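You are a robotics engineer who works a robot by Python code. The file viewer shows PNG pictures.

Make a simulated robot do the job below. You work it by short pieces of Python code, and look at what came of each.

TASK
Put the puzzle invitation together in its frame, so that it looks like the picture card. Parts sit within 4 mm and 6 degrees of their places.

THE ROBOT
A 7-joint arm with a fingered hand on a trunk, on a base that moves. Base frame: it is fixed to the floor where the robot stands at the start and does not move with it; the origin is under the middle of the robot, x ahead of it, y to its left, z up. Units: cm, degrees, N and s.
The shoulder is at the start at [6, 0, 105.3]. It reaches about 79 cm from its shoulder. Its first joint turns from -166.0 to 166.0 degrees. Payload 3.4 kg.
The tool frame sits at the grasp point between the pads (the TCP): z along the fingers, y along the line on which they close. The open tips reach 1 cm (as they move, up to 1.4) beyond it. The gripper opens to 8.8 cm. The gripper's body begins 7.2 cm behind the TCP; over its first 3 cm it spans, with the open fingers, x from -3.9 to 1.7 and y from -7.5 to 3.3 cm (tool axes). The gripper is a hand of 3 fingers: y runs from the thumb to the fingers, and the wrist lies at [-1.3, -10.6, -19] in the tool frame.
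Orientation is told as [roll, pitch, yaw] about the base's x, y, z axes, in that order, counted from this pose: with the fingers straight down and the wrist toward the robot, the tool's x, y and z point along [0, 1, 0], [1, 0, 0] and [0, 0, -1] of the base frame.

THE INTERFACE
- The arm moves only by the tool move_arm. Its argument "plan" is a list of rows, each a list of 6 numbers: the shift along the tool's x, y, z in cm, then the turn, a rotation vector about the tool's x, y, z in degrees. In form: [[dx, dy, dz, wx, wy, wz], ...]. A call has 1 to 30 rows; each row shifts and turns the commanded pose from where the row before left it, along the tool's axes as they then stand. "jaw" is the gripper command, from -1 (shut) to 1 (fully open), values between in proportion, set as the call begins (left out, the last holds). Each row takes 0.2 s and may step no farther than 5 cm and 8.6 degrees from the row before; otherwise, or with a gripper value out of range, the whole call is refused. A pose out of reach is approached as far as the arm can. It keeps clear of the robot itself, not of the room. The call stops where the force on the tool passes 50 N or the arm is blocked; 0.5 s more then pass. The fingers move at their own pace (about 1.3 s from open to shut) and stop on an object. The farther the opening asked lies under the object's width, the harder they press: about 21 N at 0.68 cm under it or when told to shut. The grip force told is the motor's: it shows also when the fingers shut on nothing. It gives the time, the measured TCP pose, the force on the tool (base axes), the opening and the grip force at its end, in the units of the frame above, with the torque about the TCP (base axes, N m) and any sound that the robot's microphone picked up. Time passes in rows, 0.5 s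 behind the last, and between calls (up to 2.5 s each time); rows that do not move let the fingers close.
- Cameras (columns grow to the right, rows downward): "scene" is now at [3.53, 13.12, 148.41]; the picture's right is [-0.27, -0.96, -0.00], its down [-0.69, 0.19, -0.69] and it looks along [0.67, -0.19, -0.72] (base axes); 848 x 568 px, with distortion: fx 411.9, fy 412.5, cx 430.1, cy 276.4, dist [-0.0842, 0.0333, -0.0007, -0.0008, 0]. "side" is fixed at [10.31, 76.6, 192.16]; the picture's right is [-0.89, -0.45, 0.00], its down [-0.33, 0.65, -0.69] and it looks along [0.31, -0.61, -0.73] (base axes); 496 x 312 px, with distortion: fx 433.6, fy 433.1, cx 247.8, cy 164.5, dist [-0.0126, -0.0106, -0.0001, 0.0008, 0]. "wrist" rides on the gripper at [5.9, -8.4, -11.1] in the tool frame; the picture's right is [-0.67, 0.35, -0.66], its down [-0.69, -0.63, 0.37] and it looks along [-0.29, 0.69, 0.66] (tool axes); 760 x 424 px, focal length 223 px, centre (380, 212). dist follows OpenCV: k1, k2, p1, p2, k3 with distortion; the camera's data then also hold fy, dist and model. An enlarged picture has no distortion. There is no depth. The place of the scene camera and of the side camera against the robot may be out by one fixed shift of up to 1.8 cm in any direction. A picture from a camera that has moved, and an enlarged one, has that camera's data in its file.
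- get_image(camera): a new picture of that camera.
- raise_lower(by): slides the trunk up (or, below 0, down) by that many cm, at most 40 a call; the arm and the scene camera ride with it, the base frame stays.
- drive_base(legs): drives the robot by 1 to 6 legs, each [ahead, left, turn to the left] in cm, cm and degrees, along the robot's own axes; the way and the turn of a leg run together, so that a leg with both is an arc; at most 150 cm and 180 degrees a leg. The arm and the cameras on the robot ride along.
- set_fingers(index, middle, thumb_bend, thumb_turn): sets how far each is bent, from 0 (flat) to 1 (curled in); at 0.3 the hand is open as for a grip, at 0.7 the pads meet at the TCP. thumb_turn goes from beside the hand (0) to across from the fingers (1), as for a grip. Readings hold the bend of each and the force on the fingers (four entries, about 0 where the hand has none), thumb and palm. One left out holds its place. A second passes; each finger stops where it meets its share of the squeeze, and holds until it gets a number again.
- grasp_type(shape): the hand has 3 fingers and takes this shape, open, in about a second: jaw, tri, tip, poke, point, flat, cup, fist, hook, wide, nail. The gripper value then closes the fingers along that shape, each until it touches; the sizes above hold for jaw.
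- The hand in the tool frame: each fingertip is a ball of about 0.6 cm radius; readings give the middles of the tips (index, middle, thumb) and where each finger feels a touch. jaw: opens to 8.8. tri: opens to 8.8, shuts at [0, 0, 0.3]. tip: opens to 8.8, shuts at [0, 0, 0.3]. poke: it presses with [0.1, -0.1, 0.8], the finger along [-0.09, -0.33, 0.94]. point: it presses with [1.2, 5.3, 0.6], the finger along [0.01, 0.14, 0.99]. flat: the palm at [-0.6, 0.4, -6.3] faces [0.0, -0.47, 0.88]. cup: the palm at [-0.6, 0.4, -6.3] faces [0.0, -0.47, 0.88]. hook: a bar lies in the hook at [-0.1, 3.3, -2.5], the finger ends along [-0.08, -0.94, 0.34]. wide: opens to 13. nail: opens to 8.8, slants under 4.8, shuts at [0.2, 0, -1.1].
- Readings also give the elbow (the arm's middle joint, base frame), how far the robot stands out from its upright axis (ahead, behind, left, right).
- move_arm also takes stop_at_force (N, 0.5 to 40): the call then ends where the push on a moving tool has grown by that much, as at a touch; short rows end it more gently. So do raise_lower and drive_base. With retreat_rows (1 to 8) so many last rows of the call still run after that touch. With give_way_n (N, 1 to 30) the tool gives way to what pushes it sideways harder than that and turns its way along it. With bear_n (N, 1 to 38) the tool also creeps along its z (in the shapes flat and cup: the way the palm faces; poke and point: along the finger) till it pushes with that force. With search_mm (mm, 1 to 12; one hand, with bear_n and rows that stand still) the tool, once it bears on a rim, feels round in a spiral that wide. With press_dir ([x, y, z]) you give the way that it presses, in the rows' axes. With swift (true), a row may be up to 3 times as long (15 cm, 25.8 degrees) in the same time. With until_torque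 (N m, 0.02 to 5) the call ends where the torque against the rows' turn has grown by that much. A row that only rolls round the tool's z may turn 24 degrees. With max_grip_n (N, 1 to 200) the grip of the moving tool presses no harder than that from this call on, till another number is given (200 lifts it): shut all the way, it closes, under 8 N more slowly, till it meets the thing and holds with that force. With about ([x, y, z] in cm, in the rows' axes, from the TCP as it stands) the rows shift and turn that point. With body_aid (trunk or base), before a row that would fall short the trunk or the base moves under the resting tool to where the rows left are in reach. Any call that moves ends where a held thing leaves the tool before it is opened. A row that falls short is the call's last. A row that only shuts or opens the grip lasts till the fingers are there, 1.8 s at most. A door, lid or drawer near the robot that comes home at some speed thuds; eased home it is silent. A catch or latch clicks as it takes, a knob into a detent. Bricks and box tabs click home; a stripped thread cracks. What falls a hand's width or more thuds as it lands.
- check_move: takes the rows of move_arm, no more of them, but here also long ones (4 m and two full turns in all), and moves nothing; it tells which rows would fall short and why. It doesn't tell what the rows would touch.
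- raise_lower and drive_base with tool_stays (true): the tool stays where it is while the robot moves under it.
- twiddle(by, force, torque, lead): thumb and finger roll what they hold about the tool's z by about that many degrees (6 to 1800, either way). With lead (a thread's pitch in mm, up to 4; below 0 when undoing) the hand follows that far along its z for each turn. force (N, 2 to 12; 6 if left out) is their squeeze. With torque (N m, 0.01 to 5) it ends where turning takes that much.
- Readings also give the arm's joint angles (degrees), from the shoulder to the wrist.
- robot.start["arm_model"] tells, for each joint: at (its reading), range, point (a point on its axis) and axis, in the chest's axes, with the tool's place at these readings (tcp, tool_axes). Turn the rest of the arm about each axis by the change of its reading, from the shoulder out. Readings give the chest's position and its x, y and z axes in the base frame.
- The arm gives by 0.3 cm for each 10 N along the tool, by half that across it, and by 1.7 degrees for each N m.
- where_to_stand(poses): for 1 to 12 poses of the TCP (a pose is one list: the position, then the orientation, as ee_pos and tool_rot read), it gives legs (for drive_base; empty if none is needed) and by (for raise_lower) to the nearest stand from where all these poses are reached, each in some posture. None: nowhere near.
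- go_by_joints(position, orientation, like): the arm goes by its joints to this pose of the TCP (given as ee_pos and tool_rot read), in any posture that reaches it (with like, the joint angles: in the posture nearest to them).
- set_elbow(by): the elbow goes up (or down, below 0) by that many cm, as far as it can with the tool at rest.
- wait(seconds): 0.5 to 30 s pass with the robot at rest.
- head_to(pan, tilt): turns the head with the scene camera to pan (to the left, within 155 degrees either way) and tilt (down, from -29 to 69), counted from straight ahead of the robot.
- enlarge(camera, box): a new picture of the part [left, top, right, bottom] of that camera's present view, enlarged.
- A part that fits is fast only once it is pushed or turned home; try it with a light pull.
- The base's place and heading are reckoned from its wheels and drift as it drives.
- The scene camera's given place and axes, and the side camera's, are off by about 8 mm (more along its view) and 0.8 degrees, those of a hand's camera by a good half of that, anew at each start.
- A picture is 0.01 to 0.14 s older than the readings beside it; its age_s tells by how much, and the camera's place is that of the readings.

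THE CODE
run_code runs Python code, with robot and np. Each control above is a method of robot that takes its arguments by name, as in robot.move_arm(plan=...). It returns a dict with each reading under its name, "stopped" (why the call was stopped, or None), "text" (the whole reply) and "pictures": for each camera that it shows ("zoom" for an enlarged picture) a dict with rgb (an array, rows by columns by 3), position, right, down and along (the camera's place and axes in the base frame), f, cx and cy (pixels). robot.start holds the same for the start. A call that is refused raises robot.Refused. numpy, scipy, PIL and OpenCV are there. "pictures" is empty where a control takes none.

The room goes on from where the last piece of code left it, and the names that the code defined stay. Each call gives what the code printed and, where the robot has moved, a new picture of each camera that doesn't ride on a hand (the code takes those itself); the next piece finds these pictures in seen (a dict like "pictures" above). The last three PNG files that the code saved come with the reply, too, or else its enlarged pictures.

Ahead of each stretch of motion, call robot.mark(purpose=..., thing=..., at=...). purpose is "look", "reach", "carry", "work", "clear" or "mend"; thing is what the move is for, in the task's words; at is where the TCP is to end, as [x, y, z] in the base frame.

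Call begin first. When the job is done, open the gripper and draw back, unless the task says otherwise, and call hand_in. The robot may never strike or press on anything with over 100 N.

Request:
begin()

```text
The code runs in /workdir/runs/start0.
time: 0.0
ee_pos: [25.07, -28.98, 109.5]
tool_rot: [0.0, -0.1, 0.0]
force: [0.3, -0.4, 0.5]
ft_torque: [0.03, -0.02, 0.0]
width: 8.73
grip_force: 0.1
shape: jaw
bend: [0.3, 0.3, 0.3, 0.97]
finger forces: [0.0, 0.1, 0.0, 0.1, 0.0, 0.0]
fingertips: [[0.57, 4.93, 0.16], [-0.9, 5.0, 0.28], [-0.02, -4.97, 0.18]]
joint angles: [46.8, -7.2, -25.1, 108.2, 34.3, 69.4, -81.9]
elbow: [4.81, -1.07, 131.53]
trunk travel left (down, up): [-52.6, 6.4]
robot x, y, heading: [-0.43, 0.08, -0.2]
stands out: [31.6, 24.5, 23.9, 34.3]
chest position: [-0.13, 0.2, 105.3]
chest axes: [[1.0, 0.0, 0.0008], [0.0, 1.0, -0.0002], [-0.0008, 0.0002, 1.0]]
head pan, tilt: [-15.7, 46.1]
at 0 s; pictures: scene, side
```

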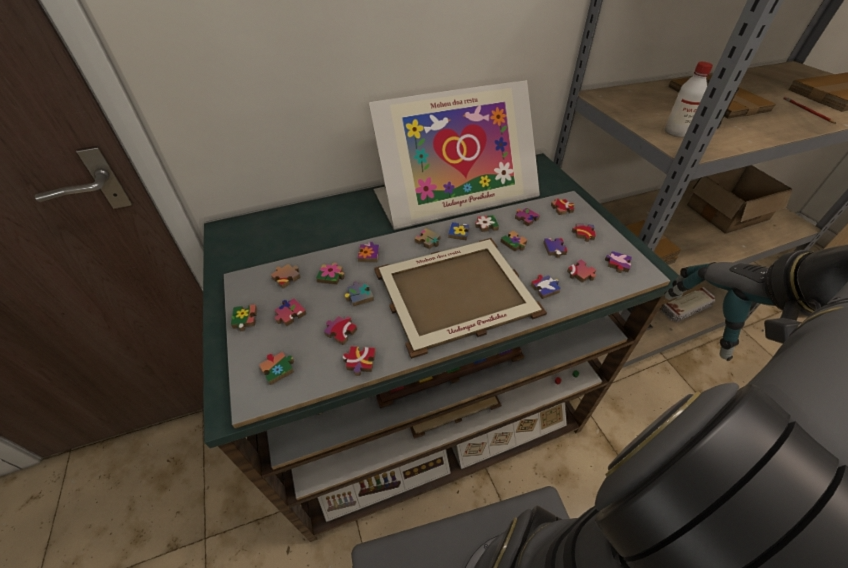

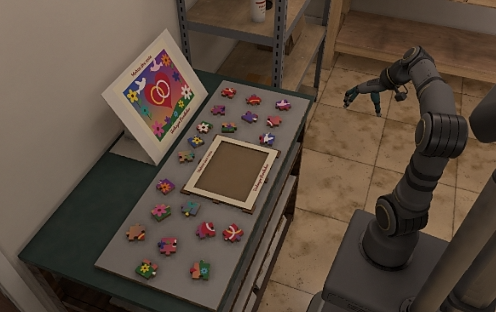

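```python
import json
from PIL import Image
print(robot.start.keys())
for k,v in robot.start.items():
    if k not in('pictures',): print(k, v)
for c,p in robot.start['pictures'].items():
    print(c,{k:v for k,v in p.items() if k!='rgb'})
r=robot.enlarge(camera='scene',box=[360,75,550,235])
print({k:v for k,v in r['pictures']['zoom'].items() if k!='rgb'}, r['pictures']['zoom']['rgb'].shape)
r=robot.enlarge(camera='scene',box=[220,230,420,400])
r=robot.enlarge(camera='scene',box=[400,180,650,320])
```

```text
dict_keys(['stopped', 'text', 'time', 'ee_pos', 'tool_rot', 'force', 'ft_torque', 'width', 'grip_force', 'shape', 'bend', 'finger forces', 'fingertips', 'joint angles', 'elbow', 'trunk travel left (down, up)', 'robot x, y, heading', 'stands out', 'chest position', 'chest axes', 'head pan, tilt', 'pictures', 'arm_model'])
stopped None
text time: 0.0
ee_pos: [25.07, -28.98, 109.5]
tool_rot: [0.0, -0.1, 0.0]
force: [0.3, -0.4, 0.5]
ft_torque: [0.03, -0.02, 0.0]
width: 8.73
grip_force: 0.1
shape: jaw
bend: [0.3, 0.3, 0.3, 0.97]
finger forces: [0.0, 0.1, 0.0, 0.1, 0.0, 0.0]
fingertips: [[0.57, 4.93, 0.16], [-0.9, 5.0, 0.28], [-0.02, -4.97, 0.18]]
joint angles: [46.8, -7.2, -25.1, 108.2, 34.3, 69.4, -81.9]
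elbow: [4.81, -1.07, 131.53]
trunk travel left (down, up): [-52.6, 6.4]
robot x, y, heading: [-0.43, 0.08, -0.2]
stands out: [31.6, 24.5, 23.9, 34.3]
chest position: [-0.13, 0.2, 105.3]
chest axes: [[1.0, 0.0, 0.0008], [0.0, 1.0, -0.0002], [-0.0008, 0.0002, 1.0]]
head pan, tilt: [-15.7, 46.1]
time 0.0
ee_pos [25.07, -28.98, 109.5]
tool_rot [0.0, -0.1, 0.0]
force [0.3, -0.4, 0.5]
ft_torque [0.03, -0.02, 0.0]
width 8.73
grip_force 0.1
shape jaw
bend [0.3, 0.3, 0.3, 0.97]
finger forces [0.0, 0.1, 0.0, 0.1, 0.0, 0.0]
fingertips [[0.57, 4.93, 0.16], [-0.9, 5.0, 0.28], [-0.02, -4.97, 0.18]]
joint angles [46.8, -7.2, -25.1, 108.2, 34.3, 69.4, -81.9]
elbow [4.81, -1.07, 131.53]
trunk travel left (down, up) [-52.6, 6.4]
robot x, y, heading [-0.43, 0.08, -0.2]
stands out [31.6, 24.5, 23.9, 34.3]
chest position [-0.13, 0.2, 105.3]
chest axes [[1.0, 0.0, 0.0008], [0.0, 1.0, -0.0002], [-0.0008, 0.0002, 1.0]]
head pan, tilt [-15.7, 46.1]
arm_model {'at': [46.78, -7.24, -25.12, 108.22, 34.29, 69.37, -81.86], 'range': [[-164.0, 164.0], [-84.0, 118.0], [-147.0, 147.0], [2.0, 147.0], [-164.0, 164.0], [-115.0, 115.0], [-172.0, 172.0]], 'point': [[6.07, -0.01, -15.32], [6.08, -0.02, 0.03], [5.41, 0.7, 7.78], [4.9, -0.87, 26.25], [8.11, -10.79, 27.59], [14.81, -30.36, 23.32], [19.01, -30.36, 17.73]], 'axis': [[-0.0008, 0.0002, -1.0], [0.7287, 0.6848, -0.0005], [-0.0856, 0.0917, 0.9921], [0.9482, 0.3132, 0.0528], [0.3173, -0.9265, -0.2021], [0.7915, 0.1414, 0.5946], [0.6006, -0.0001, -0.7995]], 'slides': [False, False, False, False, False, False, False], 'tcp': [25.37, -29.09, 4.33], 'tool_axes': [[0.0002, 1.0, 0.0], [1.0, -0.0002, -0.0015], [-0.0015, 0.0, -1.0]]}
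scene {'position': array([  3.53,  13.12, 148.41]), 'right': array([-2.700e-01, -9.628e-01, -1.000e-04]), 'down': array([-0.6935,  0.1945, -0.6937]), 'along': array([ 0.668 , -0.1873, -0.7202]), 'f': 411.9, 'cx': 430.1, 'cy': 276.4, 'fy': 412.5, 'dist': array([-0.0842,  0.0333, -0.0007, -0.0008,  0.    ]), 'model': 'radial', 'age_s': 0.068}
wrist {'position': array([ 16.8 , -23.23, 120.76]), 'right': array([ 0.3488, -0.6695,  0.6557]), 'down': array([-0.6302, -0.6854, -0.3648]), 'along': array([ 0.6938, -0.286 , -0.6611]), 'f': 222.6, 'cx': 380.0, 'cy': 212.0, 'age_s': 0.081}
side {'position': array([ 10.31,  76.6 , 192.16]), 'right': array([-0.8937, -0.4487,  0.    ]), 'down': array([-0.3261,  0.6496, -0.6868]), 'along': array([ 0.3082, -0.6138, -0.7269]), 'f': 433.6, 'cx': 247.8, 'cy': 164.5, 'fy': 433.1, 'dist': array([-0.0126, -0.0106, -0.0001,  0.0008,  0.    ]), 'model': 'radial', 'age_s': 0.088}
{'position': array([  3.53,  13.12, 148.41]), 'right': array([-2.700e-01, -9.628e-01, -1.000e-04]), 'down': array([-0.6935,  0.1945, -0.6937]), 'along': array([ 0.668 , -0.1873, -0.7202]), 'f': 1430.0, 'cx': 334.4, 'cy': 715.2, 'age_s': 0.068} (572, 848, 3)
at 0 s; pictures: 002_zoom.png, 003_zoom.png, 004_zoom.png
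```

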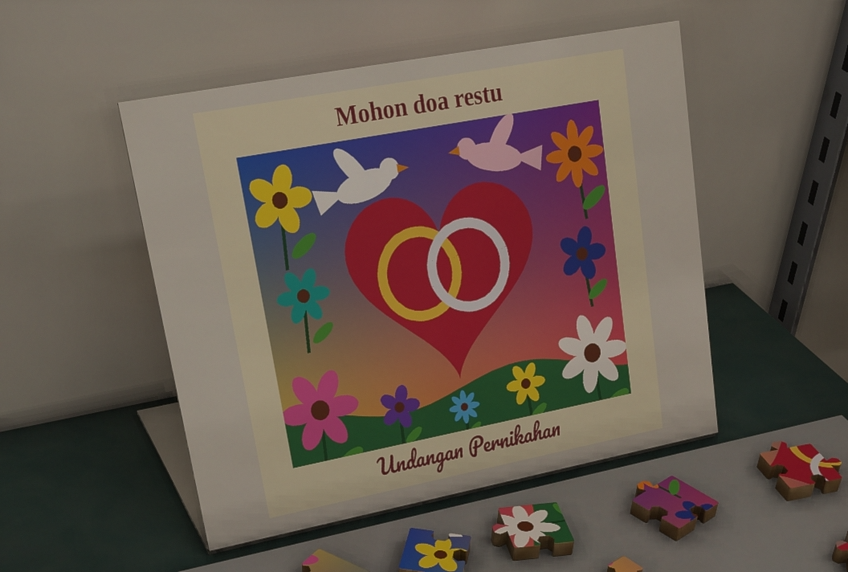

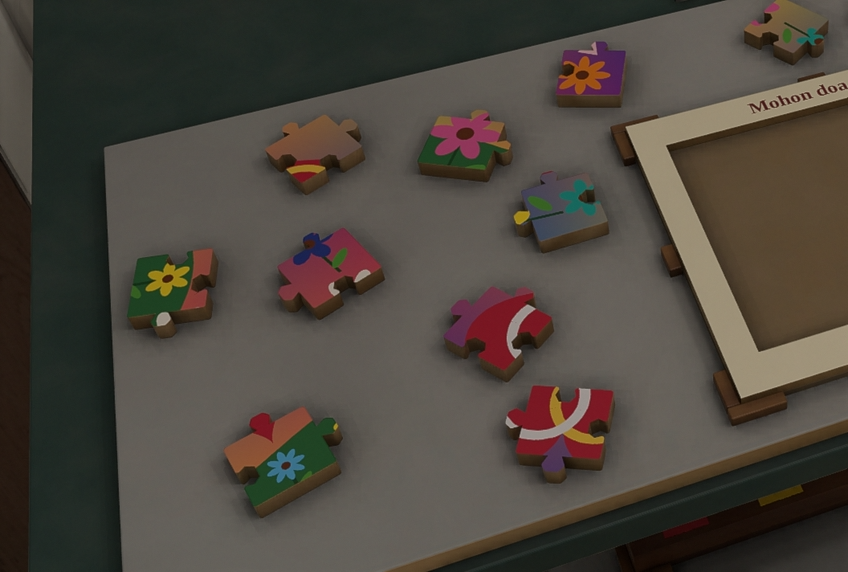

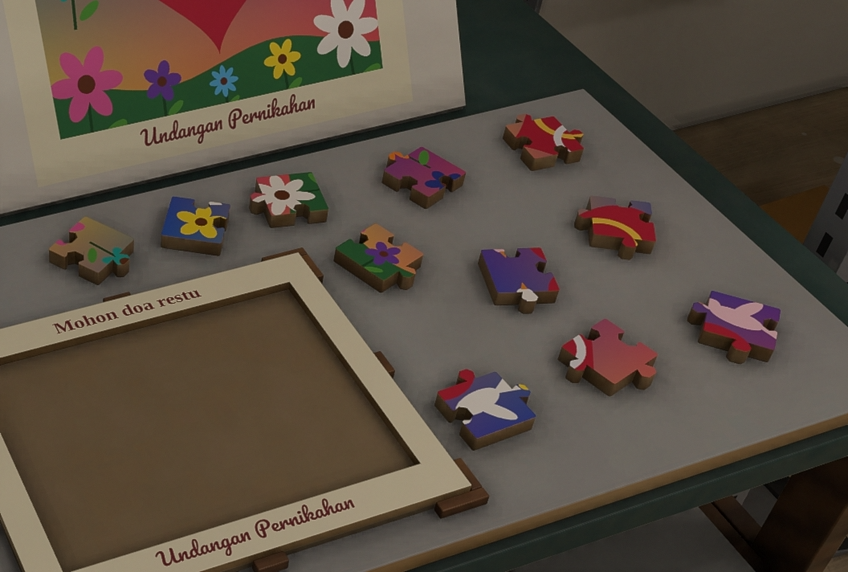

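```python
import cv2, pickle, os
def save(img,name):
    Image.fromarray(np.ascontiguousarray(img)).save(name)
def bright(img,g=1.6):
    return np.clip(img.astype(float)*g,0,255).astype(np.uint8)
zs=robot.enlarge(camera='scene',box=[365,225,560,365])['pictures']['zoom']
zd=robot.enlarge(camera='side',box=[170,125,300,220])['pictures']['zoom']
w=robot.get_image(camera='wrist')['pictures']['wrist']
for z in (zs,zd,w): print({k:v for k,v in z.items() if k!='rgb'}, z['rgb'].shape)
save(bright(zs['rgb']),'a.png');save(bright(zd['rgb']),'b.png');save(bright(w['rgb']),'c.png')
```

```text
{'position': array([  3.53,  13.12, 148.41]), 'right': array([-2.700e-01, -9.628e-01, -1.000e-04]), 'down': array([-0.6935,  0.1945, -0.6937]), 'along': array([ 0.668 , -0.1873, -0.7202]), 'f': 1665.1, 'cx': 290.3, 'cy': 209.4, 'age_s': 0.068} (572, 848, 3)
{'position': array([ 10.31,  76.6 , 192.16]), 'right': array([-0.8937, -0.4487,  0.    ]), 'down': array([-0.3261,  0.6496, -0.6868]), 'along': array([ 0.3082, -0.6138, -0.7269]), 'f': 1418.4, 'cx': 289.9, 'cy': 129.5, 'age_s': 0.088} (312, 496, 3)
{'position': array([ 16.8 , -23.23, 120.76]), 'right': array([ 0.3488, -0.6695,  0.6557]), 'down': array([-0.6302, -0.6854, -0.3648]), 'along': array([ 0.6938, -0.286 , -0.6611]), 'f': 222.6, 'cx': 380.0, 'cy': 212.0, 'age_s': 0.081} (424, 760, 3)
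at 0 s; pictures: a.png, b.png, c.png
```

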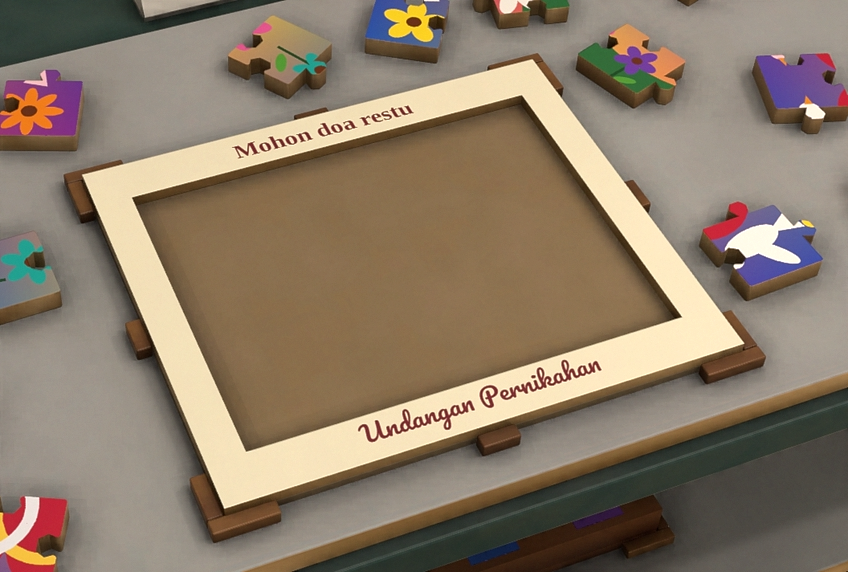

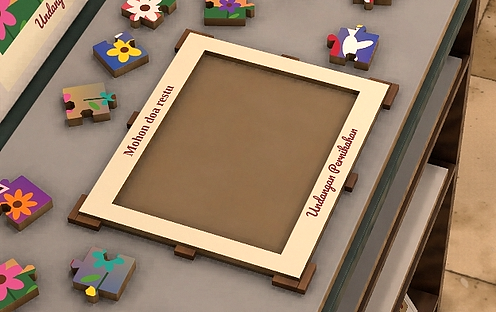

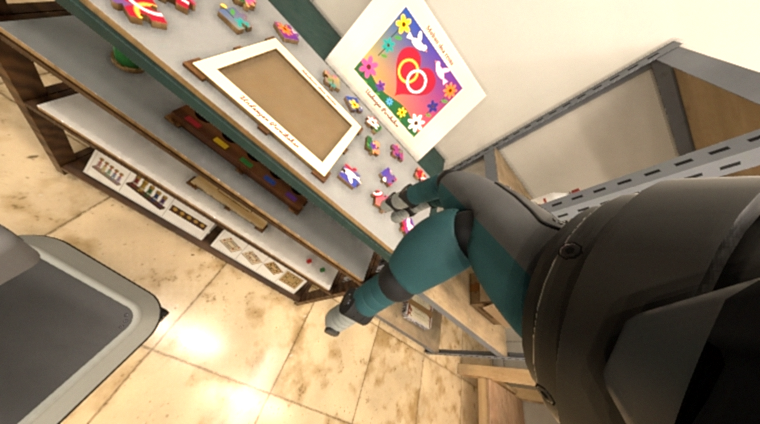

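```python
def ray(c,px):
    px=np.atleast_2d(np.asarray(px,float))
    fy=c.get('fy',c['f'])
    if 'dist' in c and c['dist'] is not None:
        K=np.array([[c['f'],0,c['cx']],[0,fy,c['cy']],[0,0,1]])
        n=cv2.undistortPoints(px.reshape(-1,1,2),K,np.asarray(c['dist'],float)).reshape(-1,2)
    else:
        n=np.c_[(px[:,0]-c['cx'])/c['f'],(px[:,1]-c['cy'])/fy]
    d=n[:,:1]*c['right']+n[:,1:]*c['down']+c['along']
    return d/np.linalg.norm(d,axis=1,keepdims=True)
def proj(c,P):
    P=np.asarray(P,float); sh=P.shape[:-1]
    Q=P.reshape(-1,3)-c['position']
    R=np.array([c['right'],c['down'],c['along']])
    q=Q@np.linalg.inv(R)
    x=q[:,0]/q[:,2];y=q[:,1]/q[:,2]
    if 'dist' in c and c['dist'] is not None:
        k1,k2,p1,p2,k3=c['dist'];r2=x*x+y*y;g=1+k1*r2+k2*r2*r2+k3*r2**3
        x,y=x*g+2*p1*x*y+p2*(r2+2*x*x),y*g+p1*(r2+2*y*y)+2*p2*x*y
    return np.stack([x*c['f']+c['cx'],y*c.get('fy',c['f'])+c['cy']],-1).reshape(sh+(2,))
def onz(c,px,z):
    d=ray(c,px);t=(z-c['position'][2])/d[:,2]
    return c['position']+d*t[:,None]
def tri(obs):
    A=np.zeros((3,3));b=np.zeros(3)
    for c,px in obs:
        d=ray(c,px)[0];M=np.eye(3)-np.outer(d,d);A+=M;b+=M@c['position']
    P=np.linalg.solve(A,b)
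    return P,[float(np.linalg.norm(np.cross(P-c['position'],ray(c,px)[0]))) for c,px in obs]
np.set_printoptions(precision=2,suppress=True,linewidth=160)
S=[(83,174),(533,59),(745,346),(223,511),(133,197),(523,96),(682,317),(246,450)]
D=[(80,211),(190,32),(390,84),(300,278),(112,203),(206,50),(361,92),(281,254)]
W=[(274,38),(361,126),(325,177),(193,63),(275,50),(350,125),(322,161),(218,69)]
for s,d,ww in zip(S,D,W):
    print(tri([(zs,s),(zd,d)]),tri([(zs,s),(w,ww)]),tri([(zd,d),(w,ww)]))
```

```text
(array([68.26,  6.34, 85.57]), [0.741310210393429, 0.7413102103934327]) (array([69.13,  6.39, 84.71]), [0.6740213372276928, 0.6740213372276755]) (array([68.87,  5.76, 85.68]), [0.03553594864347282, 0.035535948643469754])
(array([ 71.58, -21.17,  84.84]), [1.0100834269333085, 1.010083426933324]) (array([ 70.85, -20.67,  85.48]), [0.9071688453546601, 0.9071688453546536]) (array([ 71.64, -21.12,  86.06]), [0.11452503887342722, 0.11452503887343705])
(array([ 48.06, -22.89,  85.63]), [1.08682511183423, 1.0868251118342451]) (array([ 49.21, -23.51,  84.13]), [1.0736777607202768, 1.0736777607202828]) (array([ 48.84, -23.8 ,  85.99]), [0.03729003016546964, 0.037290030165469334])
(array([45.09,  4.4 , 86.19]), [0.7988511884732249, 0.7988511884732252]) (array([46.63,  4.29, 84.23]), [0.9511499426778548, 0.9511499426778647]) (array([46.22,  3.33, 85.78]), [0.25859574985669886, 0.2585957498566955])
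(array([65.99,  4.06, 85.49]), [0.8030698158895114, 0.8030698158895094]) (array([67.1 ,  4.09, 84.17]), [0.6042291199747011, 0.6042291199747042]) (array([66.67,  3.34, 85.34]), [0.15155394358942814, 0.1515539435894251])
(array([ 68.49, -19.29,  85.04]), [0.9832297871053368, 0.9832297871053484]) (array([ 67.9 , -18.81,  85.31]), [0.6580639073708053, 0.6580639073708112]) (array([ 68.52, -19.23,  85.97]), [0.3352810702821648, 0.3352810702821571])
(array([ 50.43, -20.59,  85.63]), [0.9335622362226651, 0.933562236222675]) (array([ 51.08, -20.78,  85.05]), [1.027128319277953, 1.0271283192779712]) (array([ 51.03, -21.09,  86.33]), [0.11617272422366125, 0.1161727242236609])
(array([48.06,  2.56, 86.05]), [0.76025603636961, 0.760256036369627]) (array([49.55,  2.4 , 84.37]), [0.9507246434467049, 0.9507246434466997]) (array([49.11,  1.57, 85.81]), [0.2777003841021733, 0.27770038410216713])
at 0 s; pictures: none, as the robot has not moved
```

```python
import time
sc0=robot.start['pictures']['scene']
def tiles(camera,region,bw=141,bh=94,ov=20):
    l,t,r,b=region;out=[]
    nx=max(1,int(np.ceil((r-l-ov)/(bw-ov))));ny=max(1,int(np.ceil((b-t-ov)/(bh-ov))))
    for x in np.linspace(l,r-bw,nx):
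        for y in np.linspace(t,b-bh,ny):
            out.append(robot.enlarge(camera=camera,box=[int(x),int(y),int(x)+bw,int(y)+bh])['pictures']['zoom'])
    return out
def rectify(cams,xr,yr,z,res):
    # image rows: x decreasing ; cols: y decreasing
    xs=np.arange(xr[1],xr[0],-res);ys=np.arange(yr[1],yr[0],-res)
    X,Y=np.meshgrid(xs,ys,indexing='ij');P=np.stack([X,Y,np.full_like(X,z)],-1)
    acc=np.zeros(X.shape+(3,));ws=np.zeros(X.shape)
    for c in cams:
        p=proj(c,P).astype(np.float32);h,wd=c['rgb'].shape[:2]
        wgt=np.clip(np.minimum(np.minimum(p[...,0],wd-1-p[...,0]),np.minimum(p[...,1],h-1-p[...,1])),0,60)
        wgt=wgt*(((P-c['position'])@c['along'])>0)
        im=cv2.remap(c['rgb'],p[...,0],p[...,1],cv2.INTER_LINEAR)
        acc+=im*wgt[...,None];ws+=wgt
    return (acc/np.maximum(ws,1e-6)[...,None]).astype(np.uint8)
t0=time.time()
T0=tiles('scene',[220,180,650,400])
print(len(T0),time.time()-t0,[round(t['f']) for t in T0])
M=rectify(T0,(38,82),(-52,36),85.7,0.05)
save(bright(M),'a.png')
```

```text
12 16.78813338279724 [2397, 2404, 2387, 2454, 2460, 2447, 2451, 2456, 2441, 2379, 2386, 2369]
at 0 s; pictures: a.png
```

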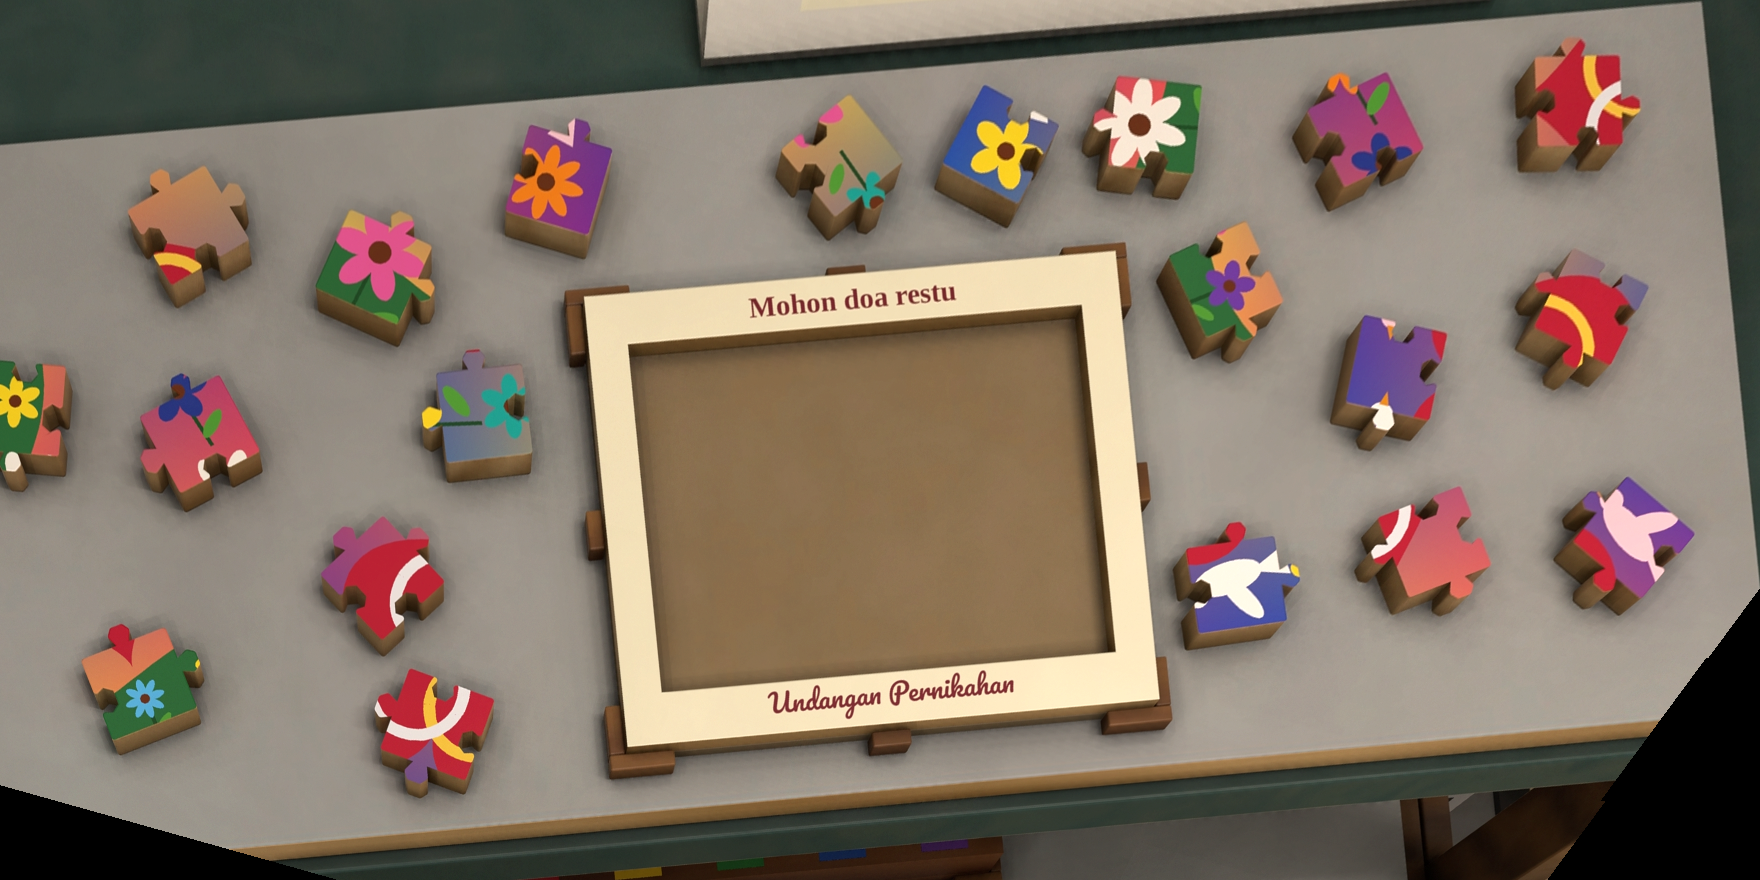

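```python
def m2w(u,v): return np.array([82-v*0.05,36-u*0.05])
cent=[(20,410),(190,222),(375,265),(562,182),(195,432),(483,408),(385,577),(143,680),(438,722),
(843,157),(1000,145),(1152,125),(1362,135),(1580,98),(1222,282),(1395,368),(1582,307),(1235,585),(1432,543),(1630,535)]
C0=np.array([m2w(*c) for c in cent])
def sheet(ims,n):
    while len(ims)%n: ims.append(np.zeros_like(ims[0]))
    return np.vstack([np.hstack(ims[i:i+n]) for i in range(0,len(ims),n)])
ims=[]
for i,c in enumerate(C0):
    im=bright(rectify(T0,(c[0]-4.2,c[0]+4.2),(c[1]-4.2,c[1]+4.2),85.7,0.02))[:420,:420].copy()
    cv2.putText(im,str(i),(5,25),0,0.9,(0,0,0),2);ims.append(im)
save(sheet(ims[:12],4),'a.png');save(sheet(ims[12:],4),'b.png')
print(C0)
```

```text
[[ 61.5   35.  ]
 [ 70.9   26.5 ]
 [ 68.75  17.25]
 [ 72.9    7.9 ]
 [ 60.4   26.25]
 [ 61.6   11.85]
 [ 53.15  16.75]
 [ 48.    28.85]
 [ 45.9   14.1 ]
 [ 74.15  -6.15]
 [ 74.75 -14.  ]
 [ 75.75 -21.6 ]
 [ 75.25 -32.1 ]
 [ 77.1  -43.  ]
 [ 67.9  -25.1 ]
 [ 63.6  -33.75]
 [ 66.65 -43.1 ]
 [ 52.75 -25.75]
 [ 54.85 -35.6 ]
 [ 55.25 -45.5 ]]
at 0 s; pictures: a.png, b.png
```

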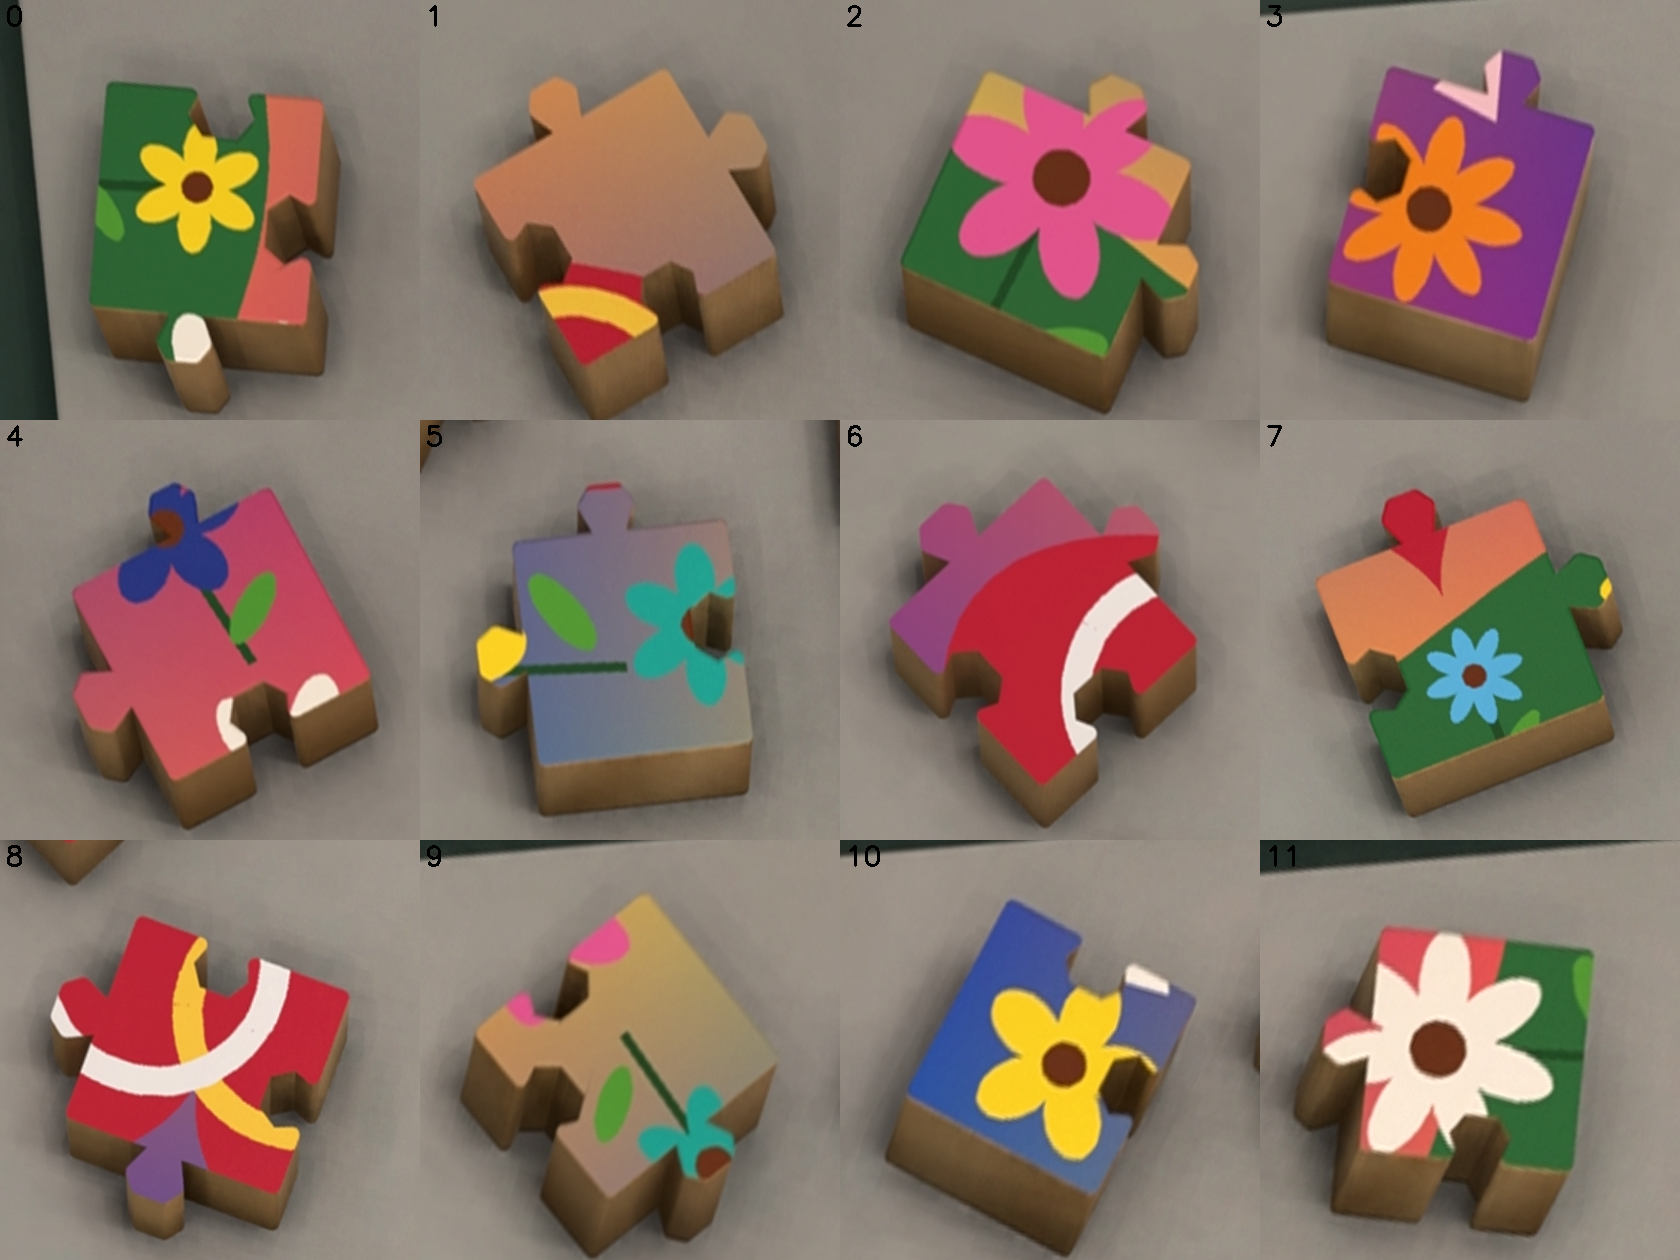

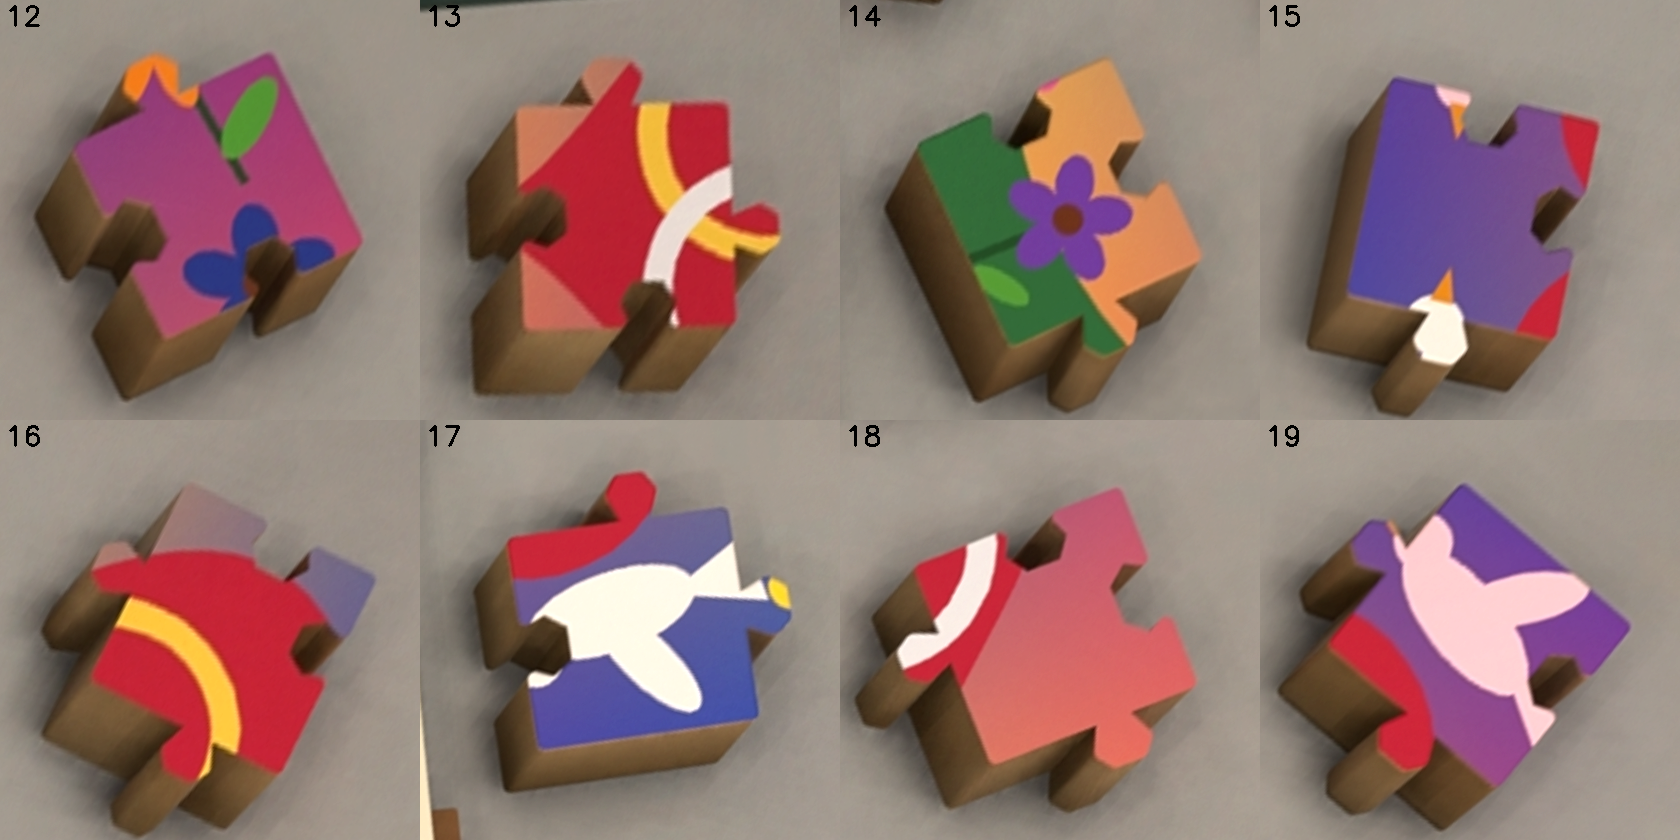

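```python
from scipy.spatial.transform import Rotation as Rot
R0=np.array([[0,1,0],[1,0,0],[0,0,-1.]]).T
def Rtool(rpy): return Rot.from_euler('xyz',rpy,degrees=True).as_matrix()@R0
def pose(r): return np.array(r['ee_pos'],float),Rtool(r['tool_rot'])
p,R=pose(robot.start)
tips=np.array(robot.start['fingertips'])@R.T+p
hs=robot.enlarge(camera='scene',box=[650,255,810,365])['pictures']['zoom']
hw=robot.enlarge(camera='wrist',box=[350,160,476,240])['pictures']['zoom']
hw2=robot.enlarge(camera='wrist',box=[290,270,416,350])['pictures']['zoom']
hd=robot.enlarge(camera='side',box=[330,65,420,125])['pictures']['zoom']
def draw(c,P,rad=0.6,g=1.0):
    im=bright(c['rgb'],g).copy()
    for q in P:
        u=proj(c,q);rr=c['f']*rad/((q-c['position'])@c['along'])
        cv2.circle(im,(int(round(u[0])),int(round(u[1]))),int(rr),(255,0,0),1)
    return im
save(draw(hs,tips,g=2),'a.png');save(np.vstack([draw(hw,tips),draw(hw2,tips)]),'b.png');save(draw(hd,tips,g=1.5),'c.png')
print(tips, hw['f'],hw['rgb'].shape)
```

```text
[[ 30.   -28.41 109.35]
 [ 30.07 -29.88 109.23]
 [ 20.1  -29.   109.31]] 1179.9 (424, 760, 3)
at 0 s; pictures: a.png, b.png, c.png
```

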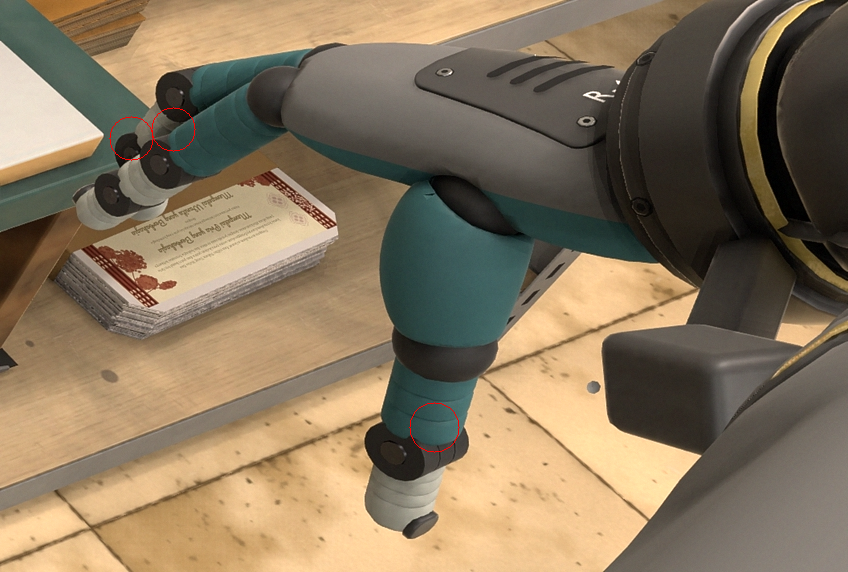

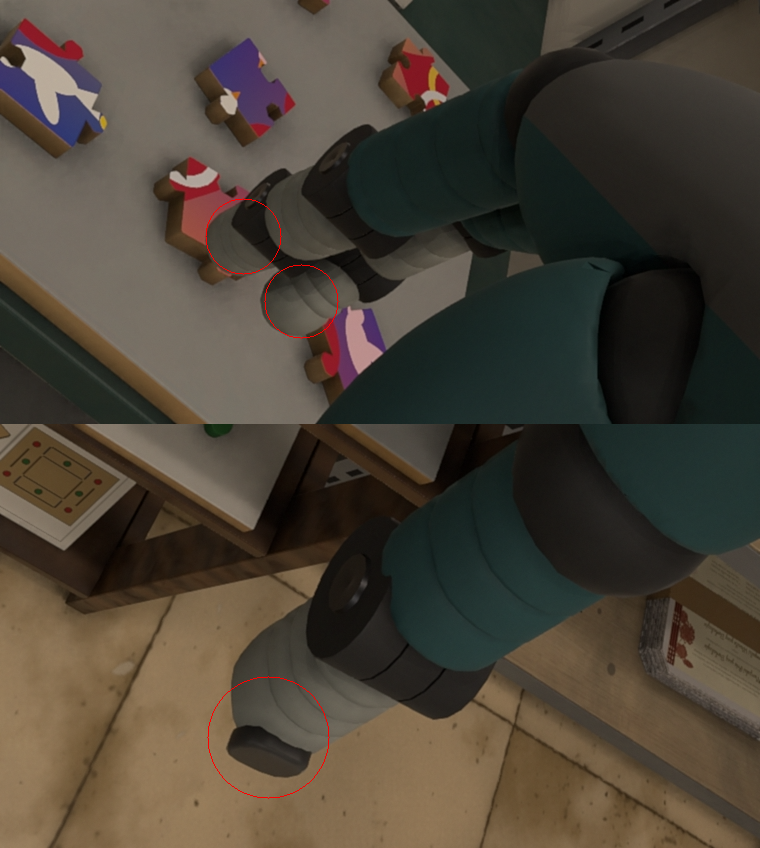

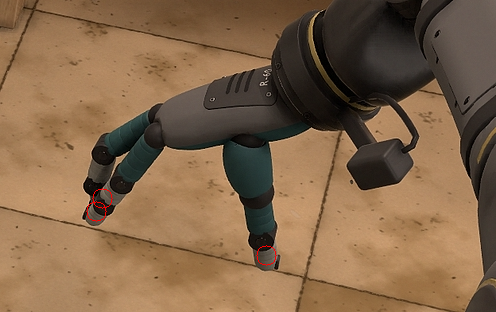

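```python
AM=robot.start['arm_model']
AX=np.array(AM['axis']);AX/=np.linalg.norm(AX,axis=1,keepdims=True);PT=np.array(AM['point']);Q0=np.array(AM['at']);RNG=np.array(AM['range'])
def rodr(a,t):
    K=np.array([[0,-a[2],a[1]],[a[2],0,-a[0]],[-a[1],a[0],0]]);return np.eye(3)+np.sin(t)*K+(1-np.cos(t))*K@K
def fk(q,full=False):
    R=np.eye(3);t=np.zeros(3);pts=[];axs=[]
    for i in range(7):
        pts.append(R@PT[i]+t);axs.append(R@AX[i])
        Ri=rodr(AX[i],np.radians(q[i]-Q0[i]));t=R@(PT[i]-Ri@PT[i])+t;R=R@Ri
    p=R@np.array(AM['tcp'])+t;Rt=R@np.array(AM['tool_axes']).T
    return (p,Rt,np.array(pts),np.array(axs)) if full else (p,Rt)
for q in ([0,0,0,0,0,0,0],[0,0,0,90,0,0,0],Q0):
    print(fk(np.array(q,float),True))
# table edge & base in side/scene pictures
sd0=robot.start['pictures']['side']
print('mat corners', onz(sc0,[(232,424),(668,283),(574,191),(224,273)],84.5))
print('table top front corners', onz(sc0,[(205,441),(690,281)],83.3))
z1=robot.enlarge(camera='side',box=[200,160,440,312])['pictures']['zoom']
z2=robot.enlarge(camera='scene',box=[190,330,650,568])['pictures']['zoom']
save(bright(z1['rgb']),'a.png');save(bright(z2['rgb'],2.2),'b.png')
```

```text
(array([ 9.11,  1.25, 78.65]), array([[-0. , -0.8,  0.6],
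       [ 1. , -0. , -0. ],
       [ 0. ,  0.6,  0.8]]), array([[  6.07,  -0.01, -15.32],
       [  6.09,  -0.02,   0.03],
       [  6.09,  -0.02,   7.84],
       [  9.53,  -0.02,  26.06],
       [  6.11,  -0.02,  36.  ],
       [  6.13,  -0.02,  57.13],
       [  6.13,  -0.02,  64.12]]), array([[-0.,  0., -1.],
       [-0.,  1.,  0.],
       [ 0., -0.,  1.],
       [-0.,  1.,  0.],
       [ 0., -0.,  1.],
       [-0.,  1.,  0.],
       [ 0., -0.,  1.]]))
(array([62.12,  1.26, 26.49]), array([[-0. ,  0.6,  0.8],
       [ 1. , -0. ,  0. ],
       [ 0. ,  0.8, -0.6]]), array([[  6.07,  -0.01, -15.32],
       [  6.09,  -0.02,   0.03],
       [  6.09,  -0.02,   7.84],
       [  9.53,  -0.02,  26.06],
       [ 19.47,  -0.01,  29.48],
       [ 40.59,  -0.02,  29.47],
       [ 47.58,  -0.01,  29.46]]), array([[-0.,  0., -1.],
       [-0.,  1.,  0.],
       [ 0., -0.,  1.],
       [-0.,  1.,  0.],
       [ 1.,  0., -0.],
       [-0.,  1.,  0.],
       [ 1.,  0., -0.]]))
(array([ 25.37, -29.09,   4.33]), array([[ 0.,  1., -0.],
       [ 1., -0.,  0.],
       [ 0., -0., -1.]]), array([[  6.07,  -0.01, -15.32],
       [  6.08,  -0.02,   0.03],
       [  5.41,   0.7 ,   7.78],
       [  4.9 ,  -0.87,  26.25],
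       [  8.11, -10.79,  27.59],
       [ 14.81, -30.36,  23.32],
       [ 19.01, -30.36,  17.73]]), array([[-0.  ,  0.  , -1.  ],
       [ 0.73,  0.68, -0.  ],
       [-0.09,  0.09,  0.99],
       [ 0.95,  0.31,  0.05],
       [ 0.32, -0.93, -0.2 ],
       [ 0.79,  0.14,  0.59],
       [ 0.6 , -0.  , -0.8 ]]))
mat corners [[ 39.32  36.7   84.5 ]
 [ 46.86 -52.86  84.5 ]
 [ 83.35 -50.18  84.5 ]
 [ 76.11  40.12  84.5 ]]
table top front corners [[ 38.08  41.37  83.3 ]
 [ 46.78 -59.47  83.3 ]]
at 0 s; pictures: a.png, b.png
```

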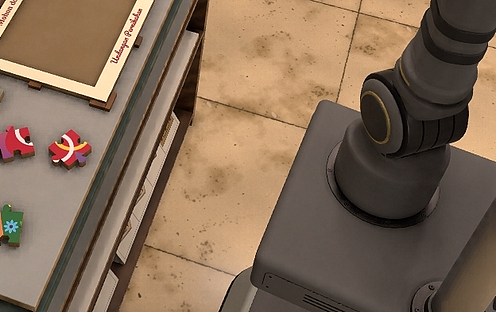

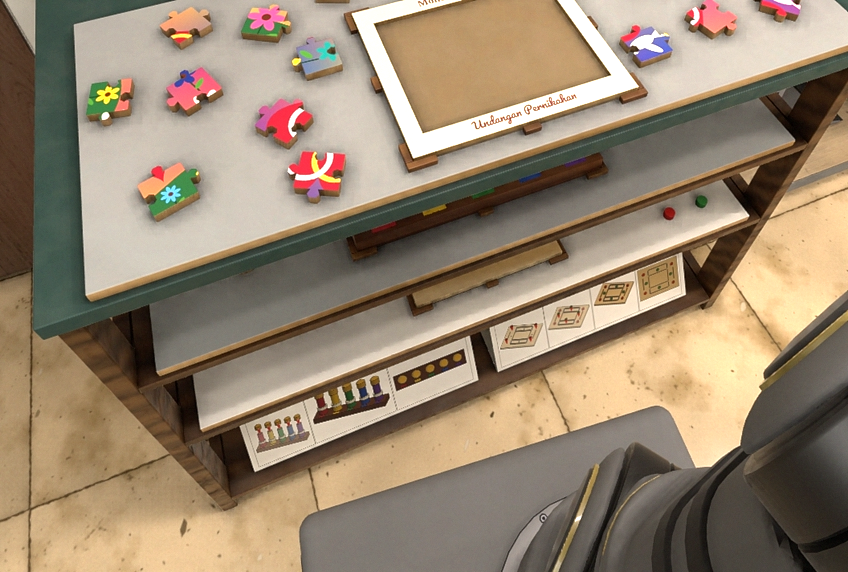

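```python
sd=robot.get_image(camera='side')['pictures']['side']
za=robot.enlarge(camera='side',box=[80,10,340,175])['pictures']['zoom']
zb=robot.enlarge(camera='scene',box=[520,0,848,330])['pictures']['zoom']
zc=robot.enlarge(camera='scene',box=[385,280,526,374])['pictures']['zoom']
save(cv2.resize(bright(za['rgb']),None,fx=2,fy=2,interpolation=cv2.INTER_CUBIC),'a.png');save(bright(zb['rgb'],2),'b.png');save(cv2.resize(bright(zc['rgb']),None,fx=2,fy=2,interpolation=cv2.INTER_CUBIC),'c.png')
for z in (za,zb,zc): print({k:v for k,v in z.items() if k in('f','cx','cy')}, z['rgb'].shape)
for s,d,ww in [((369,101),(102,93),(375,-5)),((527,80),(166,28),(485,95)),((539,197),(208,94),(415,162)),((395,229),(156,165),(326,61))]:
    print(tri([(sc0,s),(sd0,d)]),tri([(sd0,d),(w,ww)]))
```

```text
{'f': 813.9, 'cx': 319.6, 'cy': 291.6} (312, 496, 3)
{'f': 678.7, 'cx': 90.2, 'cy': 477.8} (572, 848, 3)
{'f': 2455.9, 'cx': 270.4, 'cy': -18.2} (572, 848, 3)
(array([ 98.97,   0.72, 109.34]), [0.8495438714068082, 0.8495438714068169]) (array([100.51,  -0.13, 103.97]), [4.27111948939888, 4.271119489398851])
(array([105.2 , -42.95, 107.88]), [1.0085008365632835, 1.0085008365633008]) (array([103.73, -41.23, 109.56]), [0.6076858932512507, 0.6076858932512688])
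(array([ 89.11, -43.82,  81.23]), [1.3741100733818494, 1.3741100733818454]) (array([ 88.27, -42.6 ,  83.19]), [0.6948793267541481, 0.6948793267541586])
(array([84.49, -0.68, 82.22]), [0.9596419020176367, 0.9596419020176334]) (array([84.7 , -0.89, 83.27]), [0.018639767710215582, 0.0186397677102327])
at 0 s; pictures: a.png, b.png, c.png
```

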